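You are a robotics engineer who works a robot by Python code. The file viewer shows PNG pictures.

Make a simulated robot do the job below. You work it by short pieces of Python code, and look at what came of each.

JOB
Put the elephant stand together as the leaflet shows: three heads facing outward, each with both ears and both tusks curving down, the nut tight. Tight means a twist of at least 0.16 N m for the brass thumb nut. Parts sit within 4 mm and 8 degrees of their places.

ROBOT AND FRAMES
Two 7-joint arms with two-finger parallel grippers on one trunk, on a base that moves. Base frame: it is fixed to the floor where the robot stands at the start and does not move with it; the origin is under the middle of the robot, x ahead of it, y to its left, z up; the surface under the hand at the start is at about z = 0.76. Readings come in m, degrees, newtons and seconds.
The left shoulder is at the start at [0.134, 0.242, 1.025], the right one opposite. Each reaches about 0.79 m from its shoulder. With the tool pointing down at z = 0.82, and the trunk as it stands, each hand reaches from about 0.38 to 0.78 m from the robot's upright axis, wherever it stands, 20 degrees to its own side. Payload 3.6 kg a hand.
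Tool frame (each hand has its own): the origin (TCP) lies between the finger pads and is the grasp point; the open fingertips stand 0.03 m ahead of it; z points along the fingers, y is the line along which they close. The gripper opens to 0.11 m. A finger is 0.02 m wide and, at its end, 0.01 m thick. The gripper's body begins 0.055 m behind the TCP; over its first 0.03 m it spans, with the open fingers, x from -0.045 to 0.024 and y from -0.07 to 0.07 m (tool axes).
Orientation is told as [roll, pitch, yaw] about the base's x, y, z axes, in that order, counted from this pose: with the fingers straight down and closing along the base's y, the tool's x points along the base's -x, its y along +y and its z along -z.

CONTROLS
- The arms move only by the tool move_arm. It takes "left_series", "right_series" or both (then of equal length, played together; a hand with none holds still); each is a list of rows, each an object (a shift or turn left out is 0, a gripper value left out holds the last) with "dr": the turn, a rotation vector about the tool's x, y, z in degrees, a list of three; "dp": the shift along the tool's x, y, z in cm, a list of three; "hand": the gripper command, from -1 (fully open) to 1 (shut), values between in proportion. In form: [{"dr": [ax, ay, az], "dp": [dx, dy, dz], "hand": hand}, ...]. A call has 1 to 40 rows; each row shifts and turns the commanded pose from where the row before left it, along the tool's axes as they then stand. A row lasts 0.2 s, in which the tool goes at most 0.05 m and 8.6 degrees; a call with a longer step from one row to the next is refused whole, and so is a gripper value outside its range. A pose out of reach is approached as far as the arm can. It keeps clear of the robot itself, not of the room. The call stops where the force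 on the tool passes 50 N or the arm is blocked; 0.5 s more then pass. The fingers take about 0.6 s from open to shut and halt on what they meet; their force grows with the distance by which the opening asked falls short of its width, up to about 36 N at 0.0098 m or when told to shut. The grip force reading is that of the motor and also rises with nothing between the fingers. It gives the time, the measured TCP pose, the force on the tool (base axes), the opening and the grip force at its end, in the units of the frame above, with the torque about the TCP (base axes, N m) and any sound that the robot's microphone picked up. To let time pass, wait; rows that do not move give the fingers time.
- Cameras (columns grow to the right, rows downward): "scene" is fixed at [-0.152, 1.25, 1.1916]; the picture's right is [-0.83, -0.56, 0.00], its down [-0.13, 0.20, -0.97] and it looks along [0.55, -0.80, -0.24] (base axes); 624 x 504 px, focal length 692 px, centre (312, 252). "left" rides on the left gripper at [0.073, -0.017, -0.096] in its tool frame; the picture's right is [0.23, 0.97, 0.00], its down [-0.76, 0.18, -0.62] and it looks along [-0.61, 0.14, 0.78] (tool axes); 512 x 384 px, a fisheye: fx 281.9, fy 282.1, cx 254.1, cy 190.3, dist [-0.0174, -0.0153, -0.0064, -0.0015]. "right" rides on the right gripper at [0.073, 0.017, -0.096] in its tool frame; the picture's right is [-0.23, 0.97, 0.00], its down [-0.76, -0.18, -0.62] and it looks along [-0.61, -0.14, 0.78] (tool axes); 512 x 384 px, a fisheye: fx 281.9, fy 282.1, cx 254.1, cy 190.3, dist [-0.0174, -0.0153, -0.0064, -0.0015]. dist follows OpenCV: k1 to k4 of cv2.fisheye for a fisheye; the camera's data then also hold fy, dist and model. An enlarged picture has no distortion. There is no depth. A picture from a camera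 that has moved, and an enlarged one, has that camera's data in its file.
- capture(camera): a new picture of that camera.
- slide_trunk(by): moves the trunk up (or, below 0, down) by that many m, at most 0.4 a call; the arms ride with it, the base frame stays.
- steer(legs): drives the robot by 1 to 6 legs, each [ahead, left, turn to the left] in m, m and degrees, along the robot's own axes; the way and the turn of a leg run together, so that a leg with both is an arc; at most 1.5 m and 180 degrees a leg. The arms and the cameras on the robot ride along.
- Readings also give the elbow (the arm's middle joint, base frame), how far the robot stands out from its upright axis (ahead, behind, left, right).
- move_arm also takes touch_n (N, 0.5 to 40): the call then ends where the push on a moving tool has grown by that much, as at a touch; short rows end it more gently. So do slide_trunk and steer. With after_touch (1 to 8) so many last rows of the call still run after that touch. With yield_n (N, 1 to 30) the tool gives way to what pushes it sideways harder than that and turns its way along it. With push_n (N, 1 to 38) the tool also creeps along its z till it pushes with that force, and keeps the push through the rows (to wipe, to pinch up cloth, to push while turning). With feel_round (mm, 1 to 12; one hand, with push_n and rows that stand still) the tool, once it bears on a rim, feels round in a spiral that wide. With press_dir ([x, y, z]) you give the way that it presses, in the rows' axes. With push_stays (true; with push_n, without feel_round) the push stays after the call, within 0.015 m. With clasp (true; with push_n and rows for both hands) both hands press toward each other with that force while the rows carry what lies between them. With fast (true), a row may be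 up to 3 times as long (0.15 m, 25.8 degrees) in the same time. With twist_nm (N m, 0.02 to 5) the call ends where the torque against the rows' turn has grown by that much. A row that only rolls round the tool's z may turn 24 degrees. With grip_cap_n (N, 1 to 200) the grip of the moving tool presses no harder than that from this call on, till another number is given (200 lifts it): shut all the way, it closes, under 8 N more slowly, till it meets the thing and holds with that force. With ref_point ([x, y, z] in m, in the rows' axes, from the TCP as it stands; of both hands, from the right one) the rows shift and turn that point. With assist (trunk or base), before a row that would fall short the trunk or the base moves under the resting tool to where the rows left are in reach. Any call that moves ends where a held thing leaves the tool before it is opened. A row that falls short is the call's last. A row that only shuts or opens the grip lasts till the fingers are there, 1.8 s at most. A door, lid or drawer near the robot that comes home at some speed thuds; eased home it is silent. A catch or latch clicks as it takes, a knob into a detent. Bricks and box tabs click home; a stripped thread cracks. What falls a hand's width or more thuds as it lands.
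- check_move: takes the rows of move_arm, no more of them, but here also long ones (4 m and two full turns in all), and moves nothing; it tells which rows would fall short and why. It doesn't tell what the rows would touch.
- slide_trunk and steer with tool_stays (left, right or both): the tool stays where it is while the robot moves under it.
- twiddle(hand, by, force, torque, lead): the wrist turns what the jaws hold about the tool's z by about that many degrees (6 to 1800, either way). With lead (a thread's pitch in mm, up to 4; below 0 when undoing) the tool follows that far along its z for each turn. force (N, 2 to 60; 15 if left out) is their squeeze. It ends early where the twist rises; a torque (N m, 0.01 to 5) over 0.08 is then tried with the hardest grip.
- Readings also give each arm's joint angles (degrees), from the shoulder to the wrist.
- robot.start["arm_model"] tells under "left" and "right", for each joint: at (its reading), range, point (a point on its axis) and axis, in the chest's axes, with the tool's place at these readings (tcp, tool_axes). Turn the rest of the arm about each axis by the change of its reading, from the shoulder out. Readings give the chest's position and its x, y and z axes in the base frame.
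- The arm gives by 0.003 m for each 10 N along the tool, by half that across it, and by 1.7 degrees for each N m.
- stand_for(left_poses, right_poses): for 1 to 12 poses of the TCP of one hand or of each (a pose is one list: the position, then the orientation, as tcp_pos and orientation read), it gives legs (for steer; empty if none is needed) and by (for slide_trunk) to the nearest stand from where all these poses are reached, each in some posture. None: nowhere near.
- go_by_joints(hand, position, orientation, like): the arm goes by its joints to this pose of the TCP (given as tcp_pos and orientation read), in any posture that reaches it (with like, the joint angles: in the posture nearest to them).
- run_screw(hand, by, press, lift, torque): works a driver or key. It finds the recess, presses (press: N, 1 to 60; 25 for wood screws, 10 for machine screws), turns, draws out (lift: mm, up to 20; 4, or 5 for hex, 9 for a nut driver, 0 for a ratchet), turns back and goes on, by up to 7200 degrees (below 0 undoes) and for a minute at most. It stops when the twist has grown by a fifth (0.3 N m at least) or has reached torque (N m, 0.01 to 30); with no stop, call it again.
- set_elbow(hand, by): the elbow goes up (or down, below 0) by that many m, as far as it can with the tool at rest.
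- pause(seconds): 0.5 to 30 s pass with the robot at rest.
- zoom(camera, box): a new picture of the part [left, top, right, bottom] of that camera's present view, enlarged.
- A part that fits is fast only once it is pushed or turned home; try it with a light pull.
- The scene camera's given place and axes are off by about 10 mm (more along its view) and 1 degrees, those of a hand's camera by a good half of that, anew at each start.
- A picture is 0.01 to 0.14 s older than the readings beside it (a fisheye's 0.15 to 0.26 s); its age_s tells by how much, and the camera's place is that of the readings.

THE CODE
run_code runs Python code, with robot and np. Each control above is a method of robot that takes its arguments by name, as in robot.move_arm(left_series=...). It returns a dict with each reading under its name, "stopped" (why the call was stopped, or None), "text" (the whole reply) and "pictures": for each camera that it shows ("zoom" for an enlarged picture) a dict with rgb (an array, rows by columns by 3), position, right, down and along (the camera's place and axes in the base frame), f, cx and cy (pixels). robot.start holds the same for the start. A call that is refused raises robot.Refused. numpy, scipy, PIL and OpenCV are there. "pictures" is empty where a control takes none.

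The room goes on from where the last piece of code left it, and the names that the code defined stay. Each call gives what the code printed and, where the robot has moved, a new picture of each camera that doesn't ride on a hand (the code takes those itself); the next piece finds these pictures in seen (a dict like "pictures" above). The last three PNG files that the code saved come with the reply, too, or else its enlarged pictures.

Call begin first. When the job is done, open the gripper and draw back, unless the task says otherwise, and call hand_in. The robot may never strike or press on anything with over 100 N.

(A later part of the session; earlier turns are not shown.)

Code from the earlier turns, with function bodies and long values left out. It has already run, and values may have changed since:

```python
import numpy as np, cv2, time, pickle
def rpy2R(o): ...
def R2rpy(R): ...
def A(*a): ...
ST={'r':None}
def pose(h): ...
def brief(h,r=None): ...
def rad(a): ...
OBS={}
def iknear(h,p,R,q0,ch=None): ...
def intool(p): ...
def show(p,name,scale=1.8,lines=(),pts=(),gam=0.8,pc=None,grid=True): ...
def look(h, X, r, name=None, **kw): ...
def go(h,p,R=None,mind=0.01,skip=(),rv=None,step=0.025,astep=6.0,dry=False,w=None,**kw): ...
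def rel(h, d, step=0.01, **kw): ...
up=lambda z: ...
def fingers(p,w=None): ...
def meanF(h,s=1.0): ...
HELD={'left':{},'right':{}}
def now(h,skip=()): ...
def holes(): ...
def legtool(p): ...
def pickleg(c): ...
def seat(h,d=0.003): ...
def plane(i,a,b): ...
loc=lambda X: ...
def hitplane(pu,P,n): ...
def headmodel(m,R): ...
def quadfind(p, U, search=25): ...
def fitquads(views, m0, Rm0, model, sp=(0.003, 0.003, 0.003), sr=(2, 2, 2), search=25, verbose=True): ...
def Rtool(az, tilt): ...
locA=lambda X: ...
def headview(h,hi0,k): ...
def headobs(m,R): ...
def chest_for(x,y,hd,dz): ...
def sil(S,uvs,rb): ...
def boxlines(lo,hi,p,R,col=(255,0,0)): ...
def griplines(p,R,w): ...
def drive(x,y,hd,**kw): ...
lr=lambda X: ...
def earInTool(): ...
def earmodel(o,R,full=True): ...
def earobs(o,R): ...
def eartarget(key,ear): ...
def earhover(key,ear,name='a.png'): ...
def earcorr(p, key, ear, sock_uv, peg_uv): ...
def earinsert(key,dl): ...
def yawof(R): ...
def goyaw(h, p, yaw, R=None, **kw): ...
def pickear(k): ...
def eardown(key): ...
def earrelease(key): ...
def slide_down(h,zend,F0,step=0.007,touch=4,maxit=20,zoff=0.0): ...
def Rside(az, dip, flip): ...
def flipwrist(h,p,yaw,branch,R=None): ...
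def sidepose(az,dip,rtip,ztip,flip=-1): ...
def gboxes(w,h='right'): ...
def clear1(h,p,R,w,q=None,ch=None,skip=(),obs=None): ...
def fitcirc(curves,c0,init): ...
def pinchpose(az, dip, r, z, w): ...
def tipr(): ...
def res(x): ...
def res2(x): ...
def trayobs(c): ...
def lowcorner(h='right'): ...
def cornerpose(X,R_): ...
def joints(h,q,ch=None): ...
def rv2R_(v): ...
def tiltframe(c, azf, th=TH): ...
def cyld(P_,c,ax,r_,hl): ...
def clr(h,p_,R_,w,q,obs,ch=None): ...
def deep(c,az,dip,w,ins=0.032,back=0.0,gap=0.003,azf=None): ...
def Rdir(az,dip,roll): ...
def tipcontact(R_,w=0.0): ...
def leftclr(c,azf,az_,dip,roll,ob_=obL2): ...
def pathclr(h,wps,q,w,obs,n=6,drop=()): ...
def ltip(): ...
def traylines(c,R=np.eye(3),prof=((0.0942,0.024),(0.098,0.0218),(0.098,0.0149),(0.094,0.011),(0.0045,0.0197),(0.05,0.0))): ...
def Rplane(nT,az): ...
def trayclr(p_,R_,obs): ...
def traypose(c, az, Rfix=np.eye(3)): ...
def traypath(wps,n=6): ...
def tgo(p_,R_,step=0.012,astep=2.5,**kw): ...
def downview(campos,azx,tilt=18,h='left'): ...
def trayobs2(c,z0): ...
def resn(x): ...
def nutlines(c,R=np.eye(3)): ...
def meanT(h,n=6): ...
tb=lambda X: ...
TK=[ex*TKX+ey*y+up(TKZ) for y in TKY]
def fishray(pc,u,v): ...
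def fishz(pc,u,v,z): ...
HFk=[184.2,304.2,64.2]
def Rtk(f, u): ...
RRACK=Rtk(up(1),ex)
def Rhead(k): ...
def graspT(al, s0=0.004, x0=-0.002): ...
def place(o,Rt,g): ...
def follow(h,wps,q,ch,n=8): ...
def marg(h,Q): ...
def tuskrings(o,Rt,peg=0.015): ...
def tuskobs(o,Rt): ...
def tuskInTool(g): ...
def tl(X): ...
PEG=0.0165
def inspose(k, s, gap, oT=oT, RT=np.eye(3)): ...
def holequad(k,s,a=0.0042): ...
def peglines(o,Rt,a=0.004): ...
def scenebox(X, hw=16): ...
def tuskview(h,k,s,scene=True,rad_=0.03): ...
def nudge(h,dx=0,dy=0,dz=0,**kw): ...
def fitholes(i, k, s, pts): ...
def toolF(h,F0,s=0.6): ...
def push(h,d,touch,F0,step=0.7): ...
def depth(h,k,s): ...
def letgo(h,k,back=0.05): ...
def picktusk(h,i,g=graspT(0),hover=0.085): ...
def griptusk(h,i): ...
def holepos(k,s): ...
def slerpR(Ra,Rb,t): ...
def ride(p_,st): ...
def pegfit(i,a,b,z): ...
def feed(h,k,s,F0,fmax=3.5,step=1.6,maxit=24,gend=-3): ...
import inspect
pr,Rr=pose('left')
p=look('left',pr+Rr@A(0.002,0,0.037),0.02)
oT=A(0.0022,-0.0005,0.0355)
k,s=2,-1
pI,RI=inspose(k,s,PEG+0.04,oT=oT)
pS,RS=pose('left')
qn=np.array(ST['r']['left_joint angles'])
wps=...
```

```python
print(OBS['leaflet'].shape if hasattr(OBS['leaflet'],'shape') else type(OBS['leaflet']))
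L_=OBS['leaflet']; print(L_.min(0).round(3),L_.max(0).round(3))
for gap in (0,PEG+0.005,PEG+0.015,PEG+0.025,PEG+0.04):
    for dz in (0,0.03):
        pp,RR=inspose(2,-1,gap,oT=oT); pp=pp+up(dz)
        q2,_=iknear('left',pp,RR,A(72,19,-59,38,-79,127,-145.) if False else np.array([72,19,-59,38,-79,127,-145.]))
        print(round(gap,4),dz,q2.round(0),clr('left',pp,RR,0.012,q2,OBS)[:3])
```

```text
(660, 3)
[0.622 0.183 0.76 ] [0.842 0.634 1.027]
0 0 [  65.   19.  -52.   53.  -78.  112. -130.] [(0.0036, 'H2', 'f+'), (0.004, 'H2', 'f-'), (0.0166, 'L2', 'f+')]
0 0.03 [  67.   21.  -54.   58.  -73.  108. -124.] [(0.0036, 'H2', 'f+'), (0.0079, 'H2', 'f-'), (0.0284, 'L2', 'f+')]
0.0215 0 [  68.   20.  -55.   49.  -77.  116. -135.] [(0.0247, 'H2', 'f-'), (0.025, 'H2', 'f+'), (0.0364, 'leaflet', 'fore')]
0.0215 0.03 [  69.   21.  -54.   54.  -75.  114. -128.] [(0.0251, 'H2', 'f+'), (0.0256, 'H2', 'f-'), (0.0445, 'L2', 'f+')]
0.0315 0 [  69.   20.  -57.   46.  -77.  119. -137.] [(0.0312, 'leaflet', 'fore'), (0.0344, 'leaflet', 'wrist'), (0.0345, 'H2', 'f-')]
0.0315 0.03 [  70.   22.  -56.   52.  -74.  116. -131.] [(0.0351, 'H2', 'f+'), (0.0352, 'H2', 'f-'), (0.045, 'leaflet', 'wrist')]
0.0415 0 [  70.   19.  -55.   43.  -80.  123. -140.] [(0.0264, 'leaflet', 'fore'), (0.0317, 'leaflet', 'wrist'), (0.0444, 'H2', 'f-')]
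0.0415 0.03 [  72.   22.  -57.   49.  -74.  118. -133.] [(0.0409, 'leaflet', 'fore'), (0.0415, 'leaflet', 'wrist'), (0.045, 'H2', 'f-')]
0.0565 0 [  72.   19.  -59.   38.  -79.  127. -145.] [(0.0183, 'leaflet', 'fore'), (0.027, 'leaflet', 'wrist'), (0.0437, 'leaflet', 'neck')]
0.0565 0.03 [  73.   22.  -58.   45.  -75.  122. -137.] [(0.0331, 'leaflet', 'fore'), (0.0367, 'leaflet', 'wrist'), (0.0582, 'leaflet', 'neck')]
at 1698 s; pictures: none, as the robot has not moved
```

```python
pI,RI=inspose(k,s,PEG+0.015,oT=oT)
wps=[(A(0.46,0.36,1.09),slerpR(RS,RI,0.33)),(A(0.52,0.32,1.04),slerpR(RS,RI,0.66)),(pI+rad(HFk[2])*0.015+up(0.06),slerpR(RS,RI,0.9)),(pI+rad(HFk[2])*0.005+up(0.03),RI),(pI,RI)]
pathclr('left',wps,qn,0.012,OBS)
for wp,wR in wps[:3]:
    go('left',wp,wR,skip=('wrist2',)); brief('left'); print(ST['r']['left_joint angles'],ST['r']['left_elbow'])
```

```text
[0.46 0.36 1.09] (0.1438, 'trayS', 'f+', np.float64(1.0)) [109.  69. -75. 124. -92.  89.   0.]
[0.52 0.32 1.04] (0.098, 'trayS', 'f+', np.float64(1.0)) [ 81.  62. -66. 105. -62.  70. -57.]
[0.586 0.244 0.992] (0.0478, 'H2', 'f+', np.float64(1.0)) [  72.   31.  -57.   66.  -66.   98. -106.]
[0.582 0.235 0.962] (0.0401, 'H2', 'f-', np.float64(1.0)) [  71.   22.  -55.   50.  -75.  117. -132.]
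[0.579 0.231 0.932] (0.0312, 'leaflet', 'fore', np.float64(1.0)) [  68.   19.  -54.   46.  -80.  120. -137.]
left pos [0.4603 0.3596 1.0898] rpy [24.2, 24.2, 155.0] F [0.4, -0.2, 0.0] T [0.0, 0.01, 0.03] w 0.012 g 36.0 stop None
[104.9, 69.1, -69.7, 123.8, -93.4, 90.9, 0.2] [0.2586, 0.6707, 1.1495]
left pos [0.5205 0.3191 1.0396] rpy [42.5, 55.5, 137.4] F [-1.1, 0.2, 0.6] T [0.02, 0.04, -0.02] w 0.012 g 35.3 stop None
[79.4, 61.9, -63.6, 105.0, -63.2, 70.3, -56.7] [0.2846, 0.6543, 1.0794]
left pos [0.5843 0.2442 0.9902] rpy [53.0, 79.8, 126.0] F [1.2, -0.1, -0.5] T [0.0, 0.0, 0.02] w 0.012 g 36.0 stop None
[75.6, 33.3, -64.9, 67.1, -58.3, 94.2, -108.4] [0.3756, 0.5392, 1.0196]
at 1705 s; pictures: scene
```

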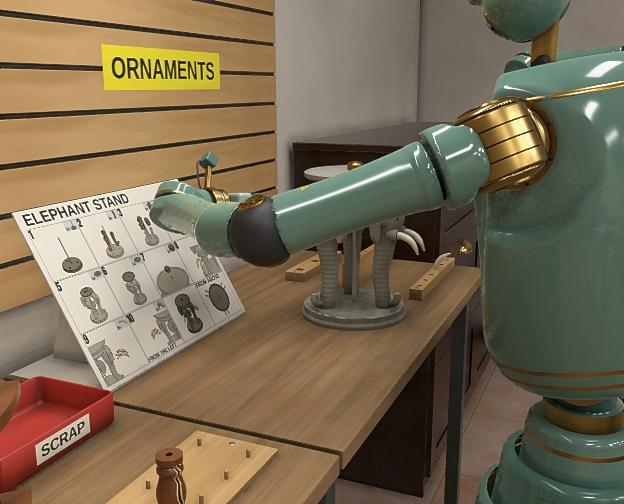

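```python
for wp,wR in wps[3:]:
    go('left',wp,wR,skip=('wrist2',),step=0.008,touch_n=5); brief('left'); print(ST['r']['left_joint angles'],ST['r']['left_elbow'])
go('left',*inspose(k,s,PEG+0.006,oT=oT),step=0.005,skip=('H2','wrist2'),mind=0.005,touch_n=4); nudge('left',0,0,0.5); brief('left')
p=tuskview('left',k,s,scene=False); print(p['id'])
```

```text
left pos [0.5825 0.2358 0.9607] rpy [79.0, 89.5, 143.4] F [0.1, -0.1, -0.7] T [0.03, 0.04, 0.0] w 0.012 g 36.1 stop None
[75.4, 24.5, -68.1, 51.1, -62.1, 112.8, -133.6] [0.3918, 0.4921, 1.0092]
left pos [0.5803 0.2325 0.9311] rpy [161.8, 89.7, -133.8] F [-0.6, 0.1, 0.0] T [0.01, -0.02, 0.03] w 0.012 g 35.8 stop None
[73.4, 22.4, -69.2, 47.2, -63.5, 114.4, -138.7] [0.3908, 0.4824, 0.9958]
left pos [0.5744 0.2218 0.9317] rpy [166.2, 89.9, -129.6] F [-0.2, -0.3, -0.3] T [0.0, 0.0, -0.01] w 0.012 g 35.8 stop None
hole in tool (model) [ 0.002  -0.001   0.0567] peg [ 0.0022 -0.0005  0.0355]
263
at 1710 s; pictures: scene, a.png
```

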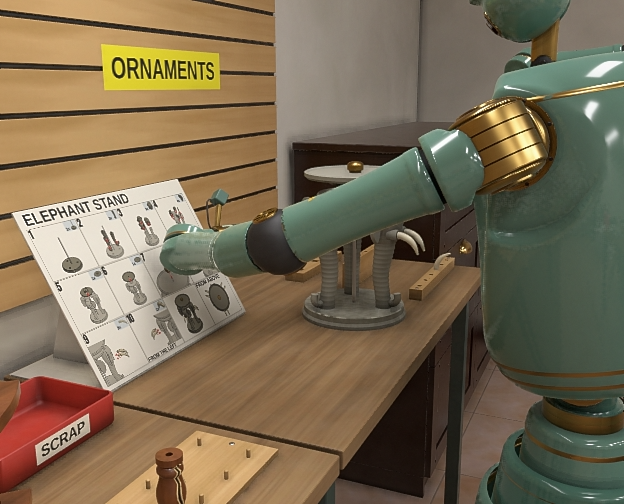

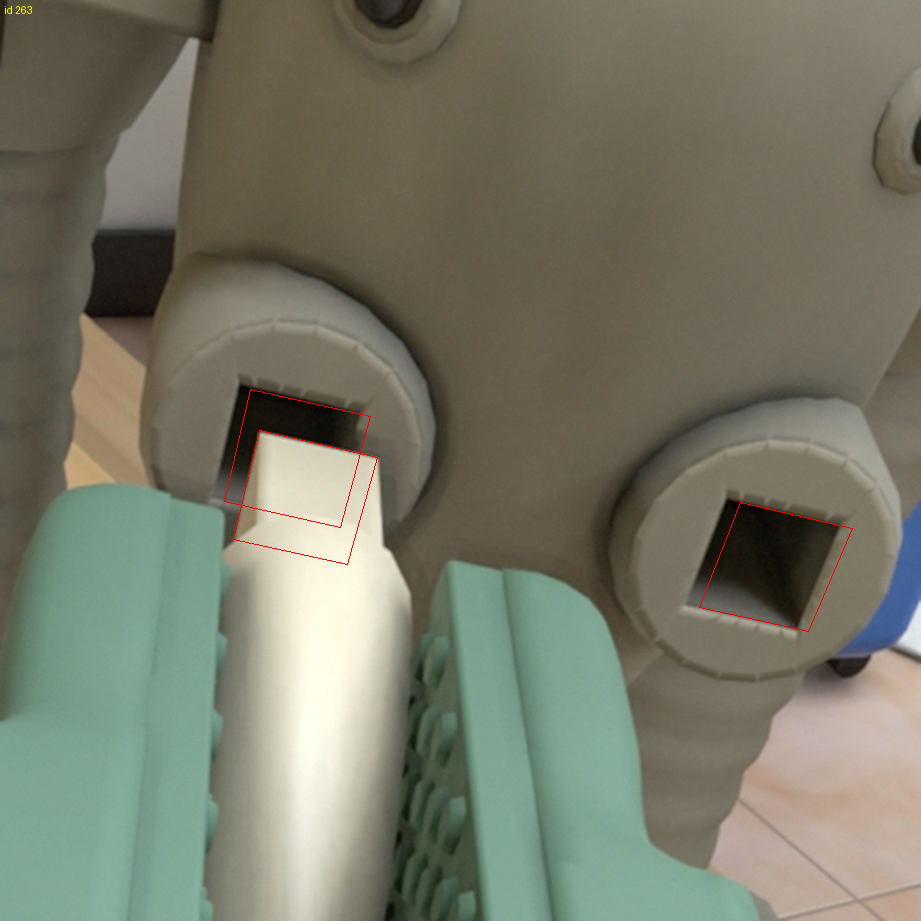

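```python
xh=fitholes(263,k,s,{(0,-1,1):(240,385),(0,1,1):(360,412),(0,-1,-1):(216,497),(1,-1,1):(727,499),(1,1,1):(840,525),(1,-1,-1):(688,604),(1,1,-1):(798,629)})
cp=pegfit(263,(260,432),(378,458),oT[2]+PEG-0.0017)
print(((xh-cp)*1000).round(1))
```

```text
hole in tool [ 0.0018 -0.0017  0.057 ] res [ 0.  1. -0.  1. -2.  0.  2. -0.  1. -1.  0. -1. -1. -1.  1.]
peg centre [ 0.0022 -0.0004  0.0503] width 0.008
[-0.4 -1.2  6.7]
at 1710 s; pictures: none, as the robot has not moved
```

```python
nudge('left',0,-1.2,1.5); nudge('left',0,0,1.2); brief('left')
p=tuskview('left',k,s,scene=False); print(p['id'],depth('left',k,s))
```

```text
left pos [0.5749 0.2195 0.9305] rpy [164.8, 89.9, -130.9] F [0.0, -0.2, -1.0] T [-0.03, -0.01, -0.01] w 0.012 g 35.4 stop None
hole in tool (model) [0.0031 0.0004 0.0546] peg [ 0.0022 -0.0005  0.0355]
264 19.1
at 1712 s; pictures: scene, a.png
```

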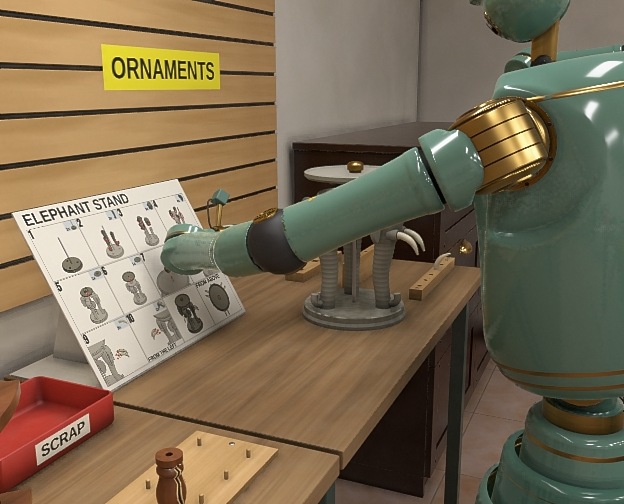

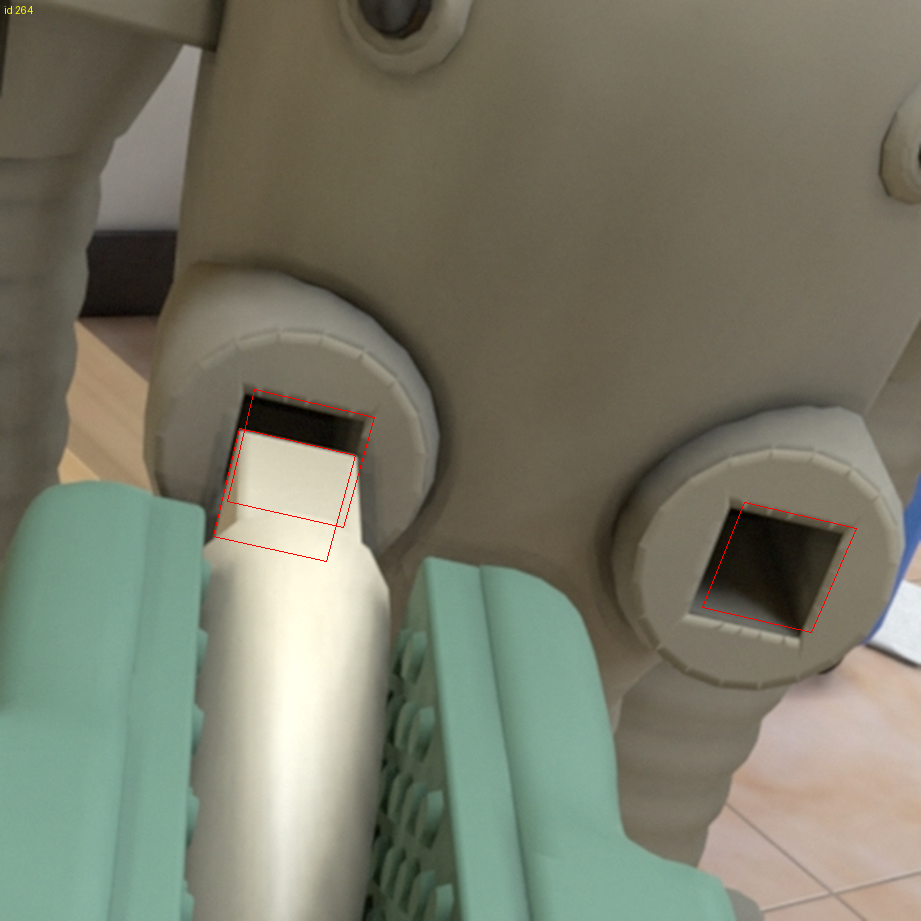

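```python
xh=fitholes(264,k,s,{(0,-1,1):(245,394),(0,1,1):(365,421),(1,-1,1):(731,507),(1,1,1):(844,533),(1,-1,-1):(692,613),(1,1,-1):(802,638)})
cp=pegfit(264,(240,430),(357,456),oT[2]+PEG-0.0017)
print(((xh-cp)*1000).round(1))
```

```text
hole in tool [ 0.0025 -0.0001  0.0546] res [-0.  1. -1.  1.  2.  0.  1.  0. -0. -1. -2. -2. -0.]
peg centre [ 0.0022 -0.0004  0.0503] width 0.008
[0.3 0.4 4.3]
at 1712 s; pictures: none, as the robot has not moved
```

```python
nudge('left',0.4,0.2,0); brief('left')
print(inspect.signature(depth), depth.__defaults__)
F=meanF('left',1); feed('left',k,s,F); brief('left')
p=tuskview('left',k,s,scene=False)
```

```text
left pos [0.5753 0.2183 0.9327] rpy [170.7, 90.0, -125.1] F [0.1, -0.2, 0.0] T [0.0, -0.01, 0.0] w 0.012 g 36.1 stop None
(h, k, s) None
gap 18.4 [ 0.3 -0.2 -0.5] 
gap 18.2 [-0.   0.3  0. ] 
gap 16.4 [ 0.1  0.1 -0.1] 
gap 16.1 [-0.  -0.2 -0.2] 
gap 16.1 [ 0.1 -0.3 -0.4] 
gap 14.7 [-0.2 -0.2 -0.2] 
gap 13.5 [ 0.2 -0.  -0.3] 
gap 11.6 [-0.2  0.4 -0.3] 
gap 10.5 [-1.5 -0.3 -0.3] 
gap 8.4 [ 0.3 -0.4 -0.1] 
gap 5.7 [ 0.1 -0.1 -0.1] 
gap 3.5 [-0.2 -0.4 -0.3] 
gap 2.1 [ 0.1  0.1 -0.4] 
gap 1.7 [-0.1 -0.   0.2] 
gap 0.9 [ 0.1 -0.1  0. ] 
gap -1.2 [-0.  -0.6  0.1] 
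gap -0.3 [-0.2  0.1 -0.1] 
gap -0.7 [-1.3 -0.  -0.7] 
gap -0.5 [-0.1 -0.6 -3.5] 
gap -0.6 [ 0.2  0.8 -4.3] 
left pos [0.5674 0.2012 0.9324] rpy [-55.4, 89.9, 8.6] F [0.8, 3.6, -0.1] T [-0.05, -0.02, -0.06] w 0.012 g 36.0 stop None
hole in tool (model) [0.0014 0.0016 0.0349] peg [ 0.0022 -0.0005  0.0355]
at 1737 s; pictures: scene, a.png
```

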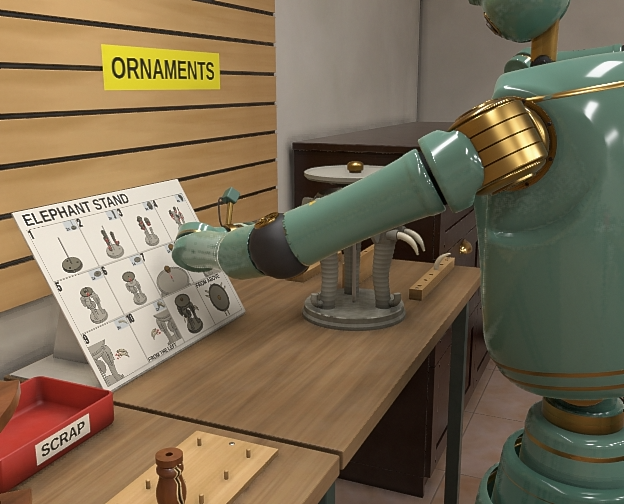

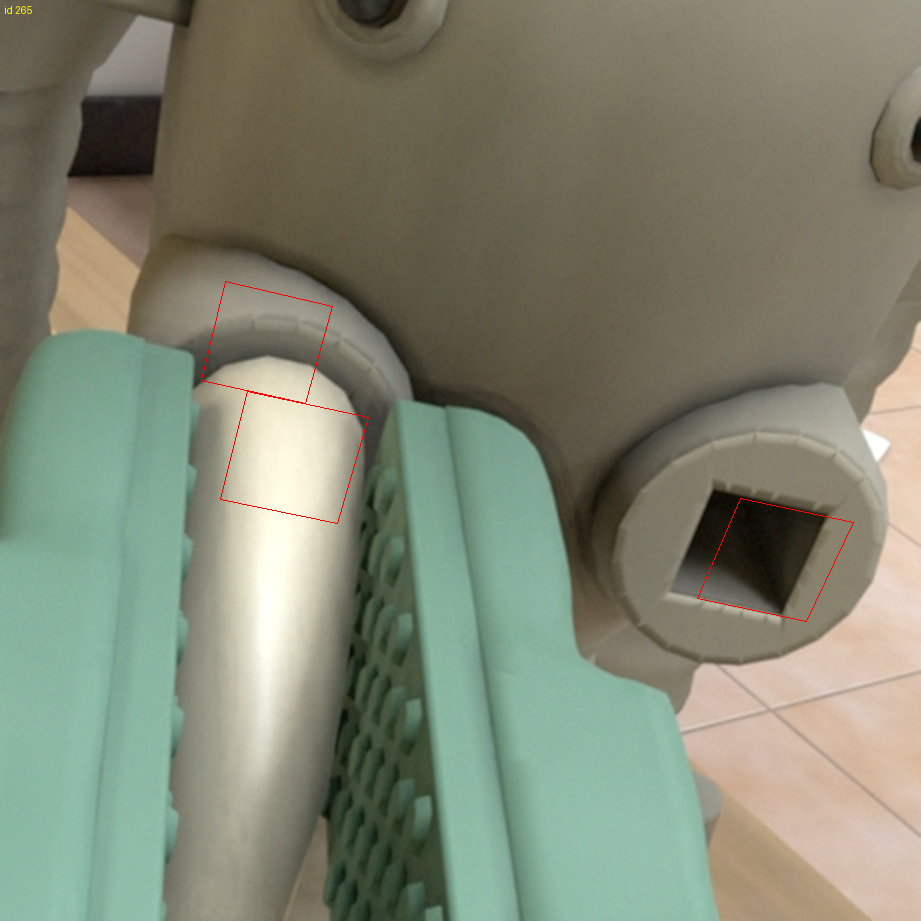

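```python
nudge('left',0,0,-0.7); letgo('left',k,0.028); HELD['left']={}
r=rel('left',up(0.045),step=0.008,touch_n=3,filt=False); brief('left')
OBS['T2-1']=tuskobs(holepos(2,-1),Rhead(2))
print(ST['r']['left_joint angles'],ST['r']['left_elbow'])
p=look('left',holepos(2,-1)*0.6+holepos(2,1)*0.4+rad(HFk[2])*0.02,0.05); show(p,'a.png')
```

```text
left pos [0.5793 0.2246 0.9311] rpy [-9.0, 89.7, 55.1] F [-0.5, -0.2, 0.1] T [-0.01, -0.01, -0.01] w 0.0198 g 0.1 stop None
left pos [0.5785 0.223  0.9754] rpy [-9.1, 89.8, 55.0] F [-1.2, -0.2, -0.1] T [0.04, 0.0, 0.03] w 0.0198 g 0.1 stop None
[75.3, 24.9, -66.0, 55.5, -61.6, 109.1, -129.0] [0.3921, 0.4972, 1.0093]
at 1744 s; pictures: scene, a.png
```

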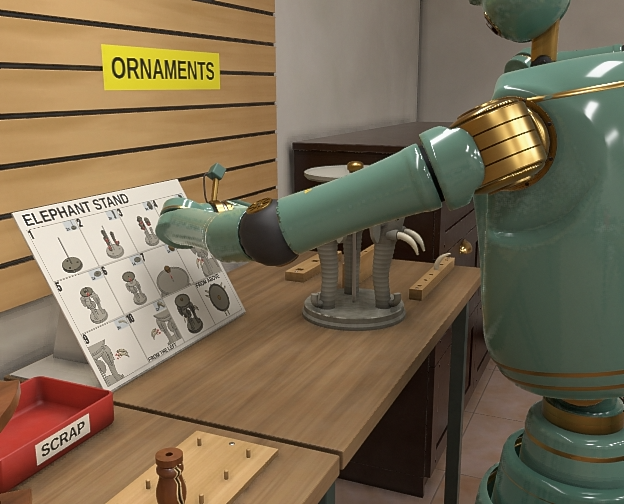

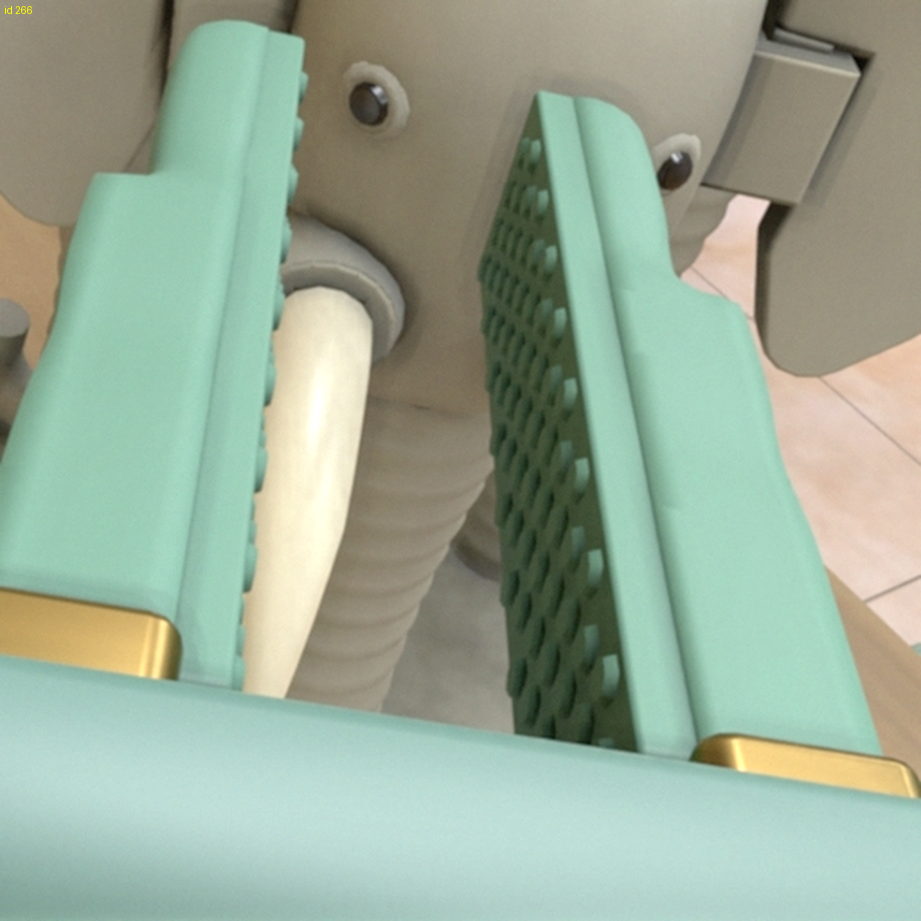

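```python
WPS2=wps
back=[wps[2],wps[1],wps[0],(A(0.414,0.392,1.12),rpy2R([0,0,179.4]))]
pathclr('left',back,np.array(ST['r']['left_joint angles']),0.02,OBS)
for wp,wR in back:
    go('left',wp,wR,skip=('wrist2',)); print(ST['r']['left_joint angles'],ST['r']['left_elbow'],ST['r']['stopped'])
drive(-0.10,0.15,0); brief('left')
```

```text
[0.586 0.244 0.992] (0.0307, 'H2', 'f+', np.float64(0.17)) [  77.   34.  -67.   67.  -57.   94. -109.]
[0.52 0.32 1.04] (0.0539, 'H2', 'f+', np.float64(0.17)) [ 96.  64. -84. 105. -52.  65. -62.]
[0.46 0.36 1.09] (0.1021, 'trayS', 'f+', np.float64(0.17)) [124.  70. -91. 124. -86.  83.  -0.]
[0.414 0.392 1.12 ] (0.1493, 'trayS', 'f+', np.float64(0.17)) [ 145.   57. -104.  122. -100.  121.   22.]
[75.1, 33.1, -63.6, 67.5, -59.3, 94.5, -107.3] [0.3796, 0.5406, 1.0195] None
[78.7, 62.4, -62.5, 105.7, -63.6, 70.5, -55.9] [0.2813, 0.656, 1.077] None
[106.2, 69.6, -70.2, 123.7, -92.4, 90.7, -0.1] [0.2552, 0.673, 1.1478] None
[128.0, 57.6, -82.7, 122.1, -111.8, 135.0, 18.4] [0.2945, 0.6398, 1.2169] None
robot [-0.0985, 0.1444, 0.0] None
left pos [0.2785 0.3906 1.1198] rpy [0.2, 0.1, 179.3] F [-0.9, -0.8, 0.3] T [-0.03, 0.0, 0.02] w 0.0198 g 0.0 stop None
at 1754 s; pictures: scene
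```

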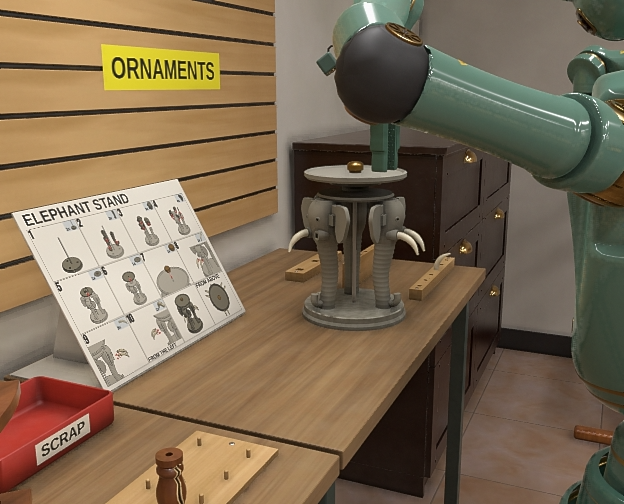

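```python
drive(-0.10,-0.35,10); brief('left'); brief('right'); print(ST['r']['chest position'])
pk=place(TK[3],RRACK,graspT(0)); print(pk[0].round(4),R2rpy(pk[1]))
wpsP=[(A(0.27,-0.12,1.06),pk[1]),(A(0.36,-0.19,1.0),pk[1]),(pk[0]+up(0.085),pk[1])]
pathclr('left',wpsP,np.array(ST['r']['left_joint angles']),0.028,OBS)
```

```text
robot [-0.1016, -0.3553, 10.0] None
left pos [ 0.2323 -0.0479  1.1208] rpy [0.3, 0.2, -170.9] F [-1.0, 0.4, -1.0] T [-0.02, -0.03, 0.01] w 0.0198 g 0.0 stop None
right pos [ 0.2439 -0.781   1.0515] rpy [0.2, 0.2, 110.2] F [-0.3, -0.5, -0.2] T [0.03, -0.01, 0.01] w 0.0199 g 0.1 stop None
[-0.0295, -0.3418, 1.1304]
[ 0.4498 -0.2359  0.8176] [   0.      0.   -171.15]
[ 0.27 -0.12  1.06] (0.1434, 'trayS', 'cam', np.float64(1.0)) [ 123.   44.  -90.  121. -108.  116.   37.]
[ 0.36 -0.19  1.  ] (0.1287, 'trayS', 'cam', np.float64(0.67)) [ 114.   26.  -94.  101. -113.  108.   39.]
[ 0.45  -0.236  0.903] (0.051, 'tk3', 'f-', np.float64(1.0)) [ 100.    9.  -93.   71. -123.  104.   29.]
at 1758 s; pictures: scene
```

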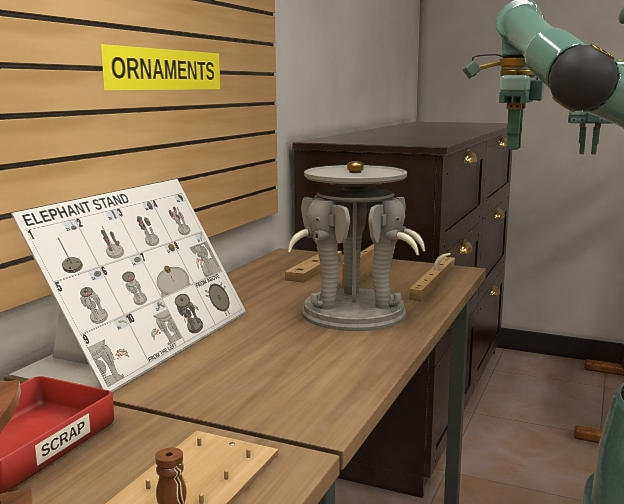

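```python
for wp,wR in wpsP[:2]:
    go('left',wp,wR,skip=('wrist2',))
oT=A(0.002,-0.0004,0.035)
picktusk('left',3); print(ST['r']['left_joint angles'],ST['r']['left_elbow'])
```

```text
left pos [ 0.4505 -0.2357  0.8174] rpy [-0.1, -0.3, -170.9] F [0.3, 0.2, -0.1] T [-0.02, -0.02, -0.05] w 0.0278 g 0.0 stop None
[89.9, 7.1, -94.3, 66.3, -127.5, 96.3, 30.3] [0.2463, -0.0376, 1.0593]
at 1769 s; pictures: scene, a.png
```

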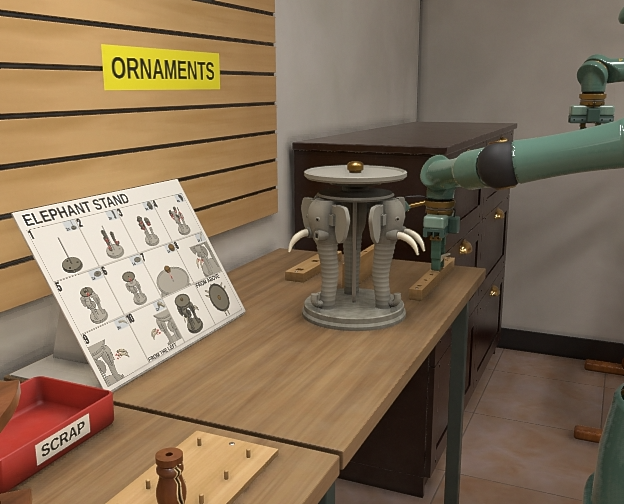

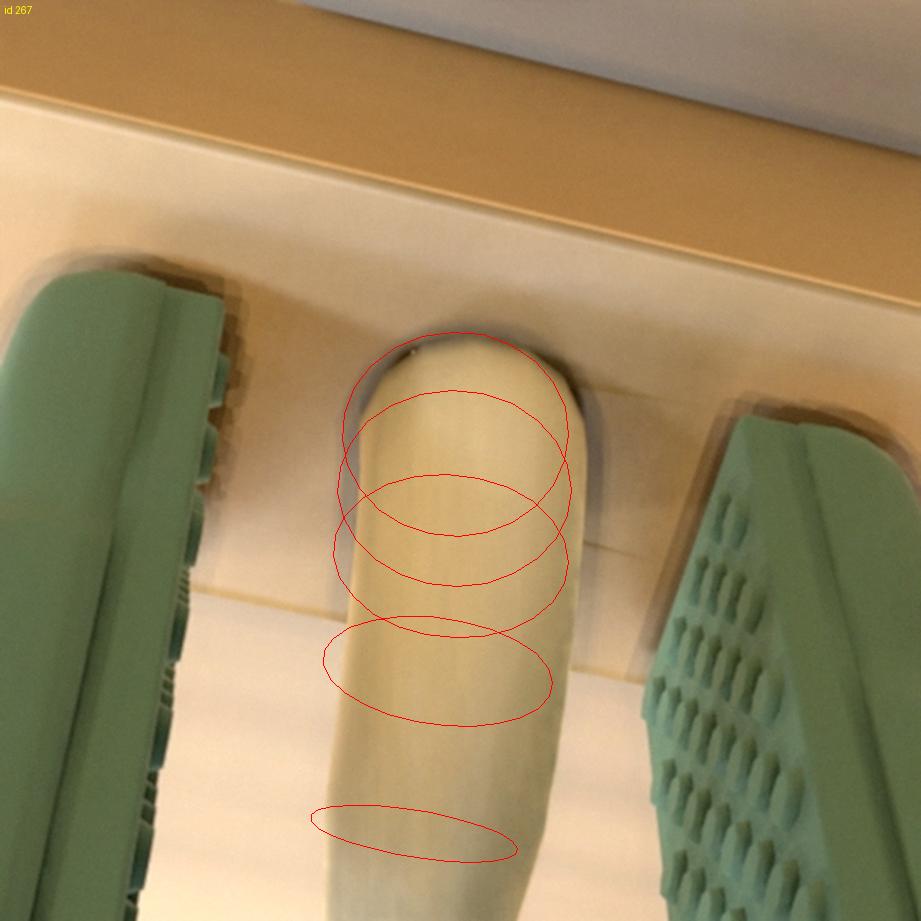

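```python
nudge('left',0,1.0,0); griptusk('left',3)
```

```text
left pos [ 0.4501 -0.2365  0.8176] rpy [-0.2, -0.2, -170.8] F [0.4, 2.5, -0.5] T [0.08, 0.0, 0.02] w 0.0118 g 36.1 stop None
left pos [ 0.4506 -0.2361  0.853 ] rpy [-0.1, -0.2, -170.8] F [-0.3, 0.6, -0.7] T [0.01, -0.01, -0.03] w 0.0118 g 36.2 stop None
at 1776 s; pictures: scene, a.png, b.png
```

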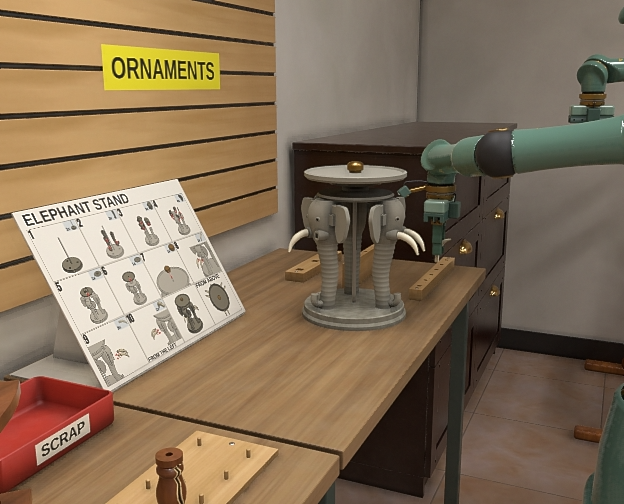

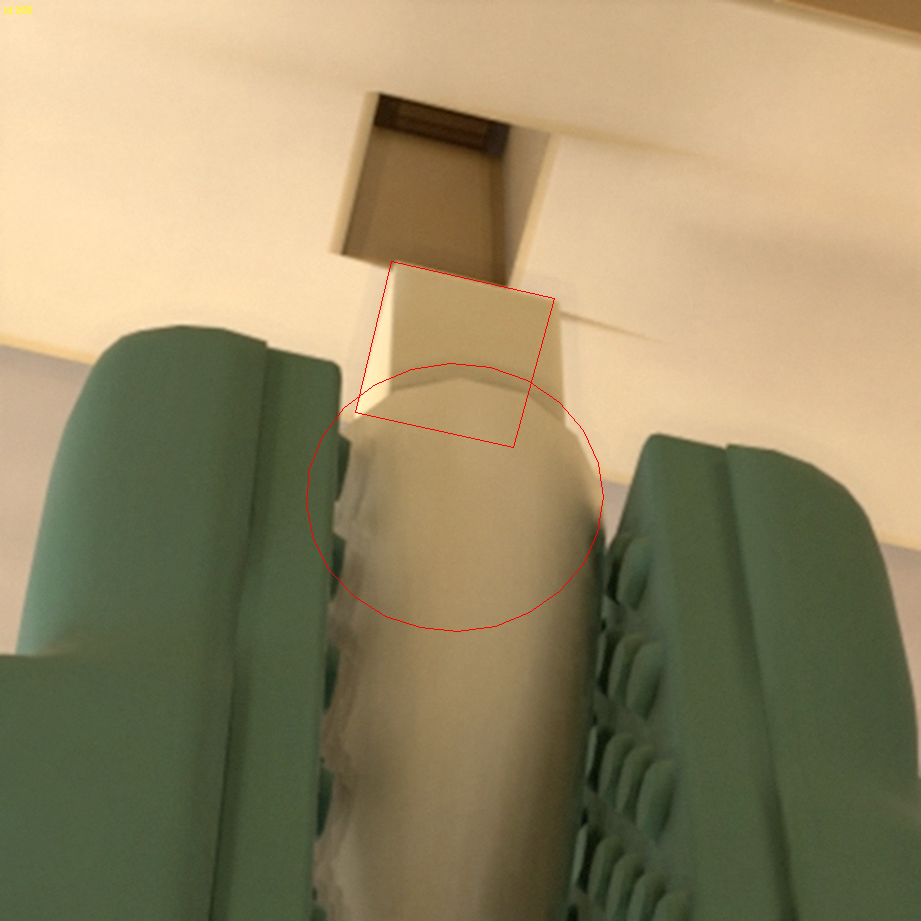

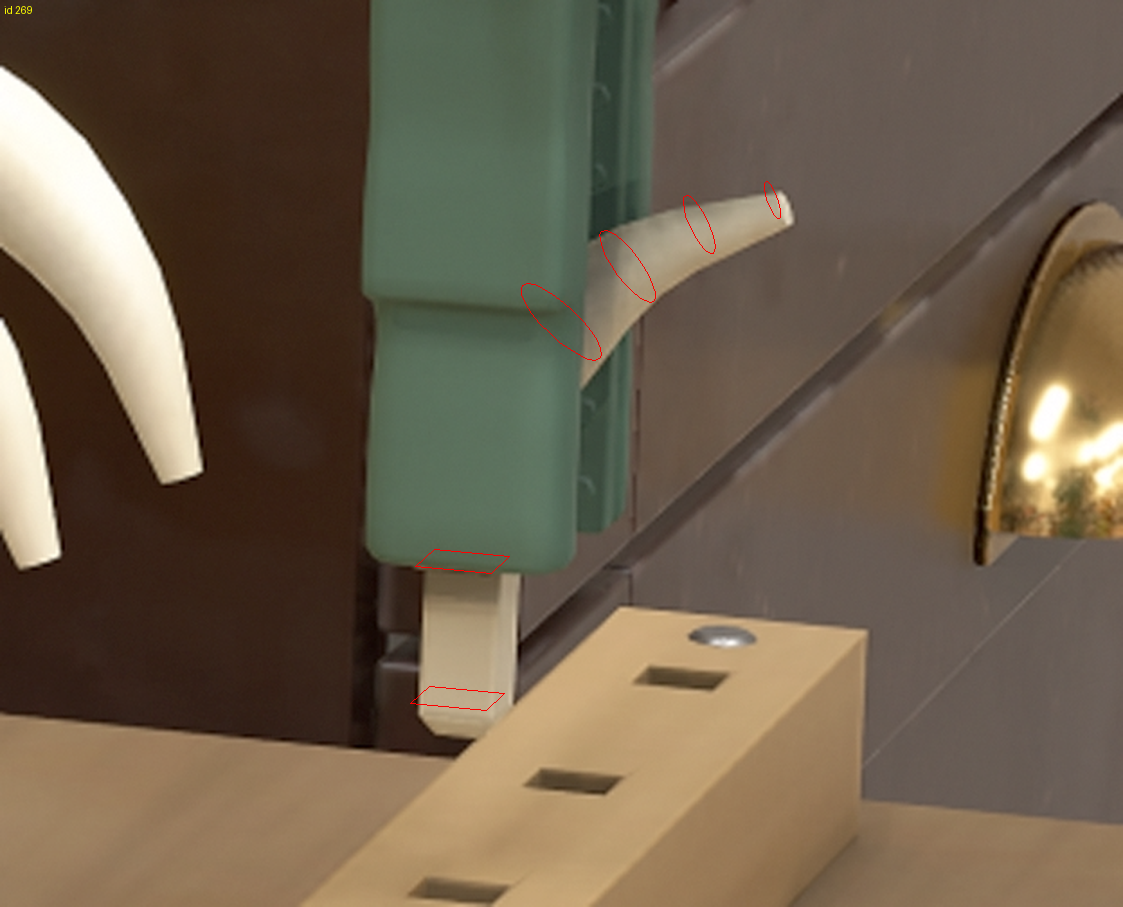

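```python
Rv=rpy2R([0,0,189])
go('left',A(0.445,-0.233,0.92),Rv,skip=('wrist2','rack'),mind=0.005)
for wp in (A(0.36,-0.19,1.0),A(0.27,-0.12,1.06),A(0.23,-0.05,1.12)):
    go('left',wp,Rv,skip=('wrist2',))
brief('left'); print(ST['r']['left_joint angles'],ST['r']['left_elbow'])
drive(-0.10,0.15,0); brief('left')
```

```text
left pos [ 0.228  -0.0509  1.1207] rpy [0.1, 0.2, -171.0] F [-1.4, -1.0, -0.3] T [0.04, 0.01, 0.0] w 0.0118 g 36.0 stop None
[128.4, 57.6, -82.7, 122.9, -111.1, 134.8, 19.3] [0.0727, 0.1743, 1.219]
robot [-0.0999, 0.1439, 0.2] None
left pos [0.2776 0.3884 1.121 ] rpy [0.0, 0.1, 179.1] F [0.0, -0.4, -0.6] T [0.0, -0.01, -0.03] w 0.0118 g 36.0 stop None
at 1787 s; pictures: scene
```

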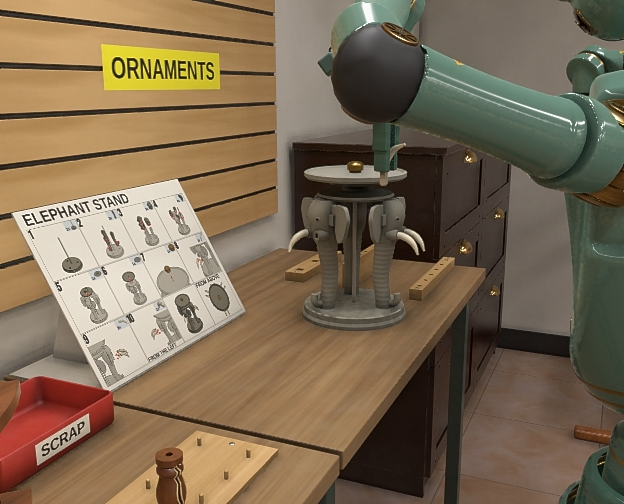

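```python
drive(0.03,0.15,0); brief('left')
k,s=2,1
oT=A(0.002,-0.0004,0.035)
pI,RI=inspose(k,s,PEG+0.018,oT=oT); pS,RS=pose('left')
wps=[(A(0.45,0.36,1.09),slerpR(RS,RI,0.33)),(A(0.50,0.33,1.04),slerpR(RS,RI,0.66)),(pI+rad(HFk[2])*0.02+up(0.06),slerpR(RS,RI,0.9)),(pI+rad(HFk[2])*0.01+up(0.03),RI),(pI,RI)]
pathclr('left',wps,np.array(ST['r']['left_joint angles']),0.012,OBS)
```

```text
robot [0.0312, 0.1485, -0.2] None
left pos [0.4074 0.3918 1.12  ] rpy [0.0, 0.0, 179.0] F [0.6, 0.0, -0.7] T [0.0, 0.03, 0.01] w 0.0118 g 35.7 stop None
[0.45 0.36 1.09] (0.1451, 'trayS', 'f+', np.float64(1.0)) [110.  70. -74. 125. -91.  89.   2.]
[0.5  0.33 1.04] (0.1074, 'trayS', 'f+', np.float64(1.0)) [ 84.  67. -69. 109. -59.  67. -57.]
[0.558 0.267 0.992] (0.0582, 'H2', 'f+', np.float64(1.0)) [  69.   38.  -55.   77.  -64.   94. -103.]
[0.553 0.258 0.962] (0.0342, 'T2-1', 'f-', np.float64(1.0)) [  67.   30.  -55.   64.  -69.  111. -126.]
[0.549 0.249 0.932] (0.0158, 'T2-1', 'f-', np.float64(1.0)) [  65.   28.  -56.   62.  -71.  111. -130.]
at 1789 s; pictures: scene
```

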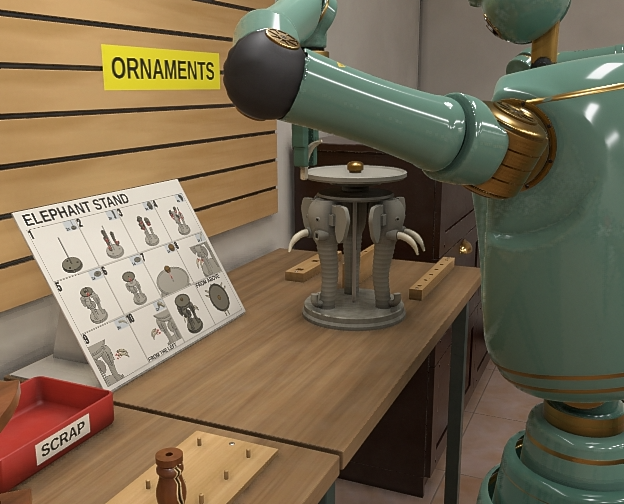

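```python
for wp,wR in wps[:3]:
    go('left',wp,wR,skip=('wrist2',)); print(ST['r']['left_joint angles'],ST['r']['left_elbow'],ST['r']['stopped'])
for wp,wR in wps[3:]:
    go('left',wp,wR,skip=('wrist2',),step=0.008,touch_n=5); brief('left'); print(ST['r']['left_joint angles'],ST['r']['left_elbow'])
go('left',*inspose(k,s,PEG+0.006,oT=oT),step=0.005,skip=('H2','wrist2'),mind=0.005,touch_n=4); nudge('left',0,0,0.5); brief('left')
p=tuskview('left',k,s,scene=False); print(p['id'])
```

```text
[105.4, 69.6, -68.2, 125.4, -93.1, 91.6, 1.6] [0.2539, 0.6779, 1.146] None
[79.1, 66.0, -63.2, 109.5, -61.4, 69.3, -56.1] [0.2697, 0.6673, 1.0815] None
[73.1, 40.0, -63.8, 76.4, -56.2, 91.1, -105.9] [0.3538, 0.5743, 1.018] None
left pos [0.553  0.2581 0.9617] rpy [71.9, 89.8, 136.2] F [0.1, -0.8, -0.7] T [0.01, 0.02, -0.03] w 0.0118 g 36.3 stop None
[71.8, 32.3, -66.0, 63.6, -59.5, 107.4, -129.0] [0.3715, 0.5399, 1.0025]
left pos [0.5483 0.2487 0.9317] rpy [73.6, 89.7, 137.9] F [-0.4, -0.2, 0.0] T [0.01, -0.02, 0.05] w 0.0118 g 35.9 stop None
[69.4, 30.5, -66.8, 61.7, -60.5, 106.8, -132.0] [0.3687, 0.5254, 0.9857]
left pos [0.5448 0.2372 0.9314] rpy [-131.2, 89.8, -66.9] F [0.2, 0.6, -0.7] T [-0.04, 0.01, 0.05] w 0.0118 g 36.2 stop None
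hole in tool (model) [0.0021 0.0008 0.0576] peg [ 0.002  -0.0004  0.035 ]
270
at 1802 s; pictures: scene, a.png
```

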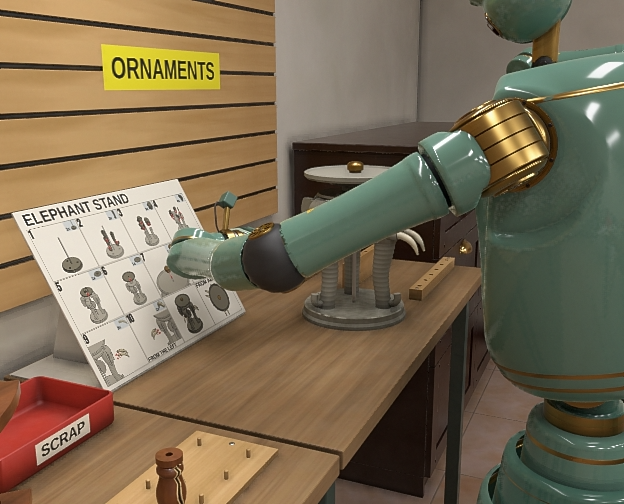

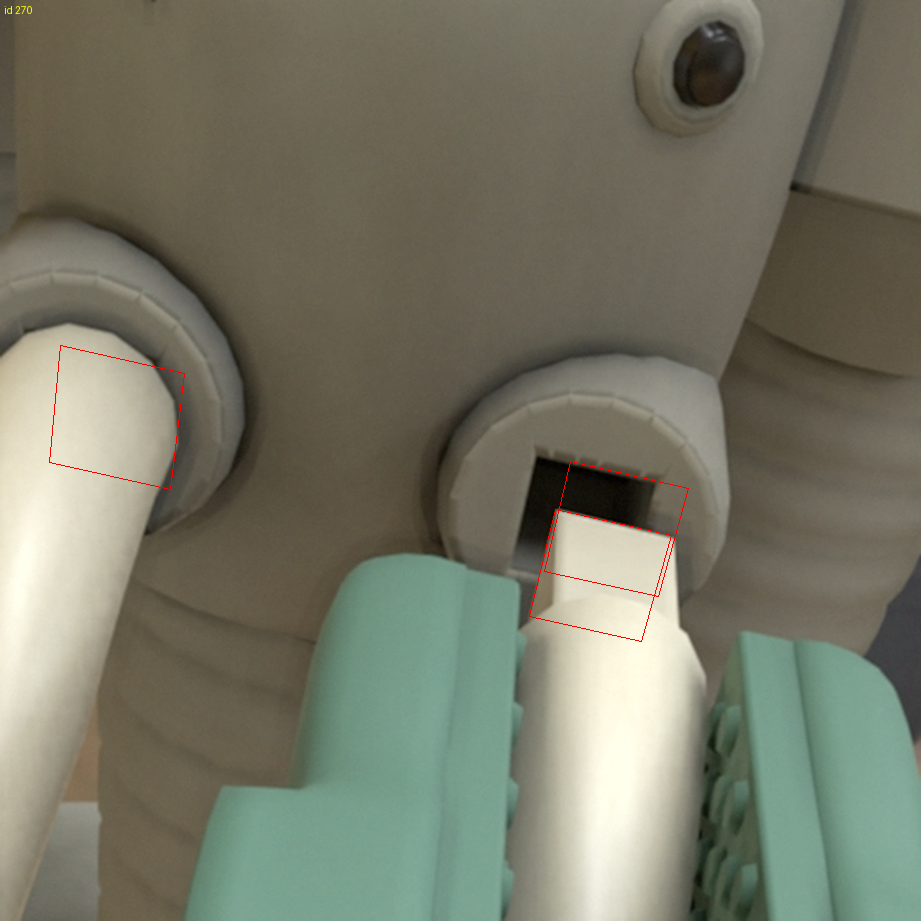

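```python
xh=fitholes(270,k,s,{(0,-1,1):(537,456),(0,1,1):(655,482),(0,-1,-1):(512,567)})
cp=pegfit(270,(557,510),(674,537),oT[2]+PEG-0.0017)
d_=(xh-cp)*1000; print(d_.round(1))
nudge('left',0,float(np.clip(d_[1],-2,2)),1.8); nudge('left',0,0,1.5); brief('left')
p=tuskview('left',k,s,scene=False); print(p['id'],depth('left',k,s))
```

```text
hole in tool [ 0.0018 -0.0015  0.0575] res [ 0.  0. -0.  1. -0. -1. -0.]
peg centre [ 0.0019 -0.0002  0.0498] width 0.0081
[-0.2 -1.3  7.7]
left pos [0.5436 0.2332 0.9319] rpy [-136.7, 89.8, -72.2] F [-0.2, 0.3, -0.6] T [-0.04, 0.0, -0.01] w 0.0118 g 36.0 stop None
hole in tool (model) [0.0017 0.0014 0.0536] peg [ 0.002  -0.0004  0.035 ]
271 18.6
at 1804 s; pictures: scene, a.png
```

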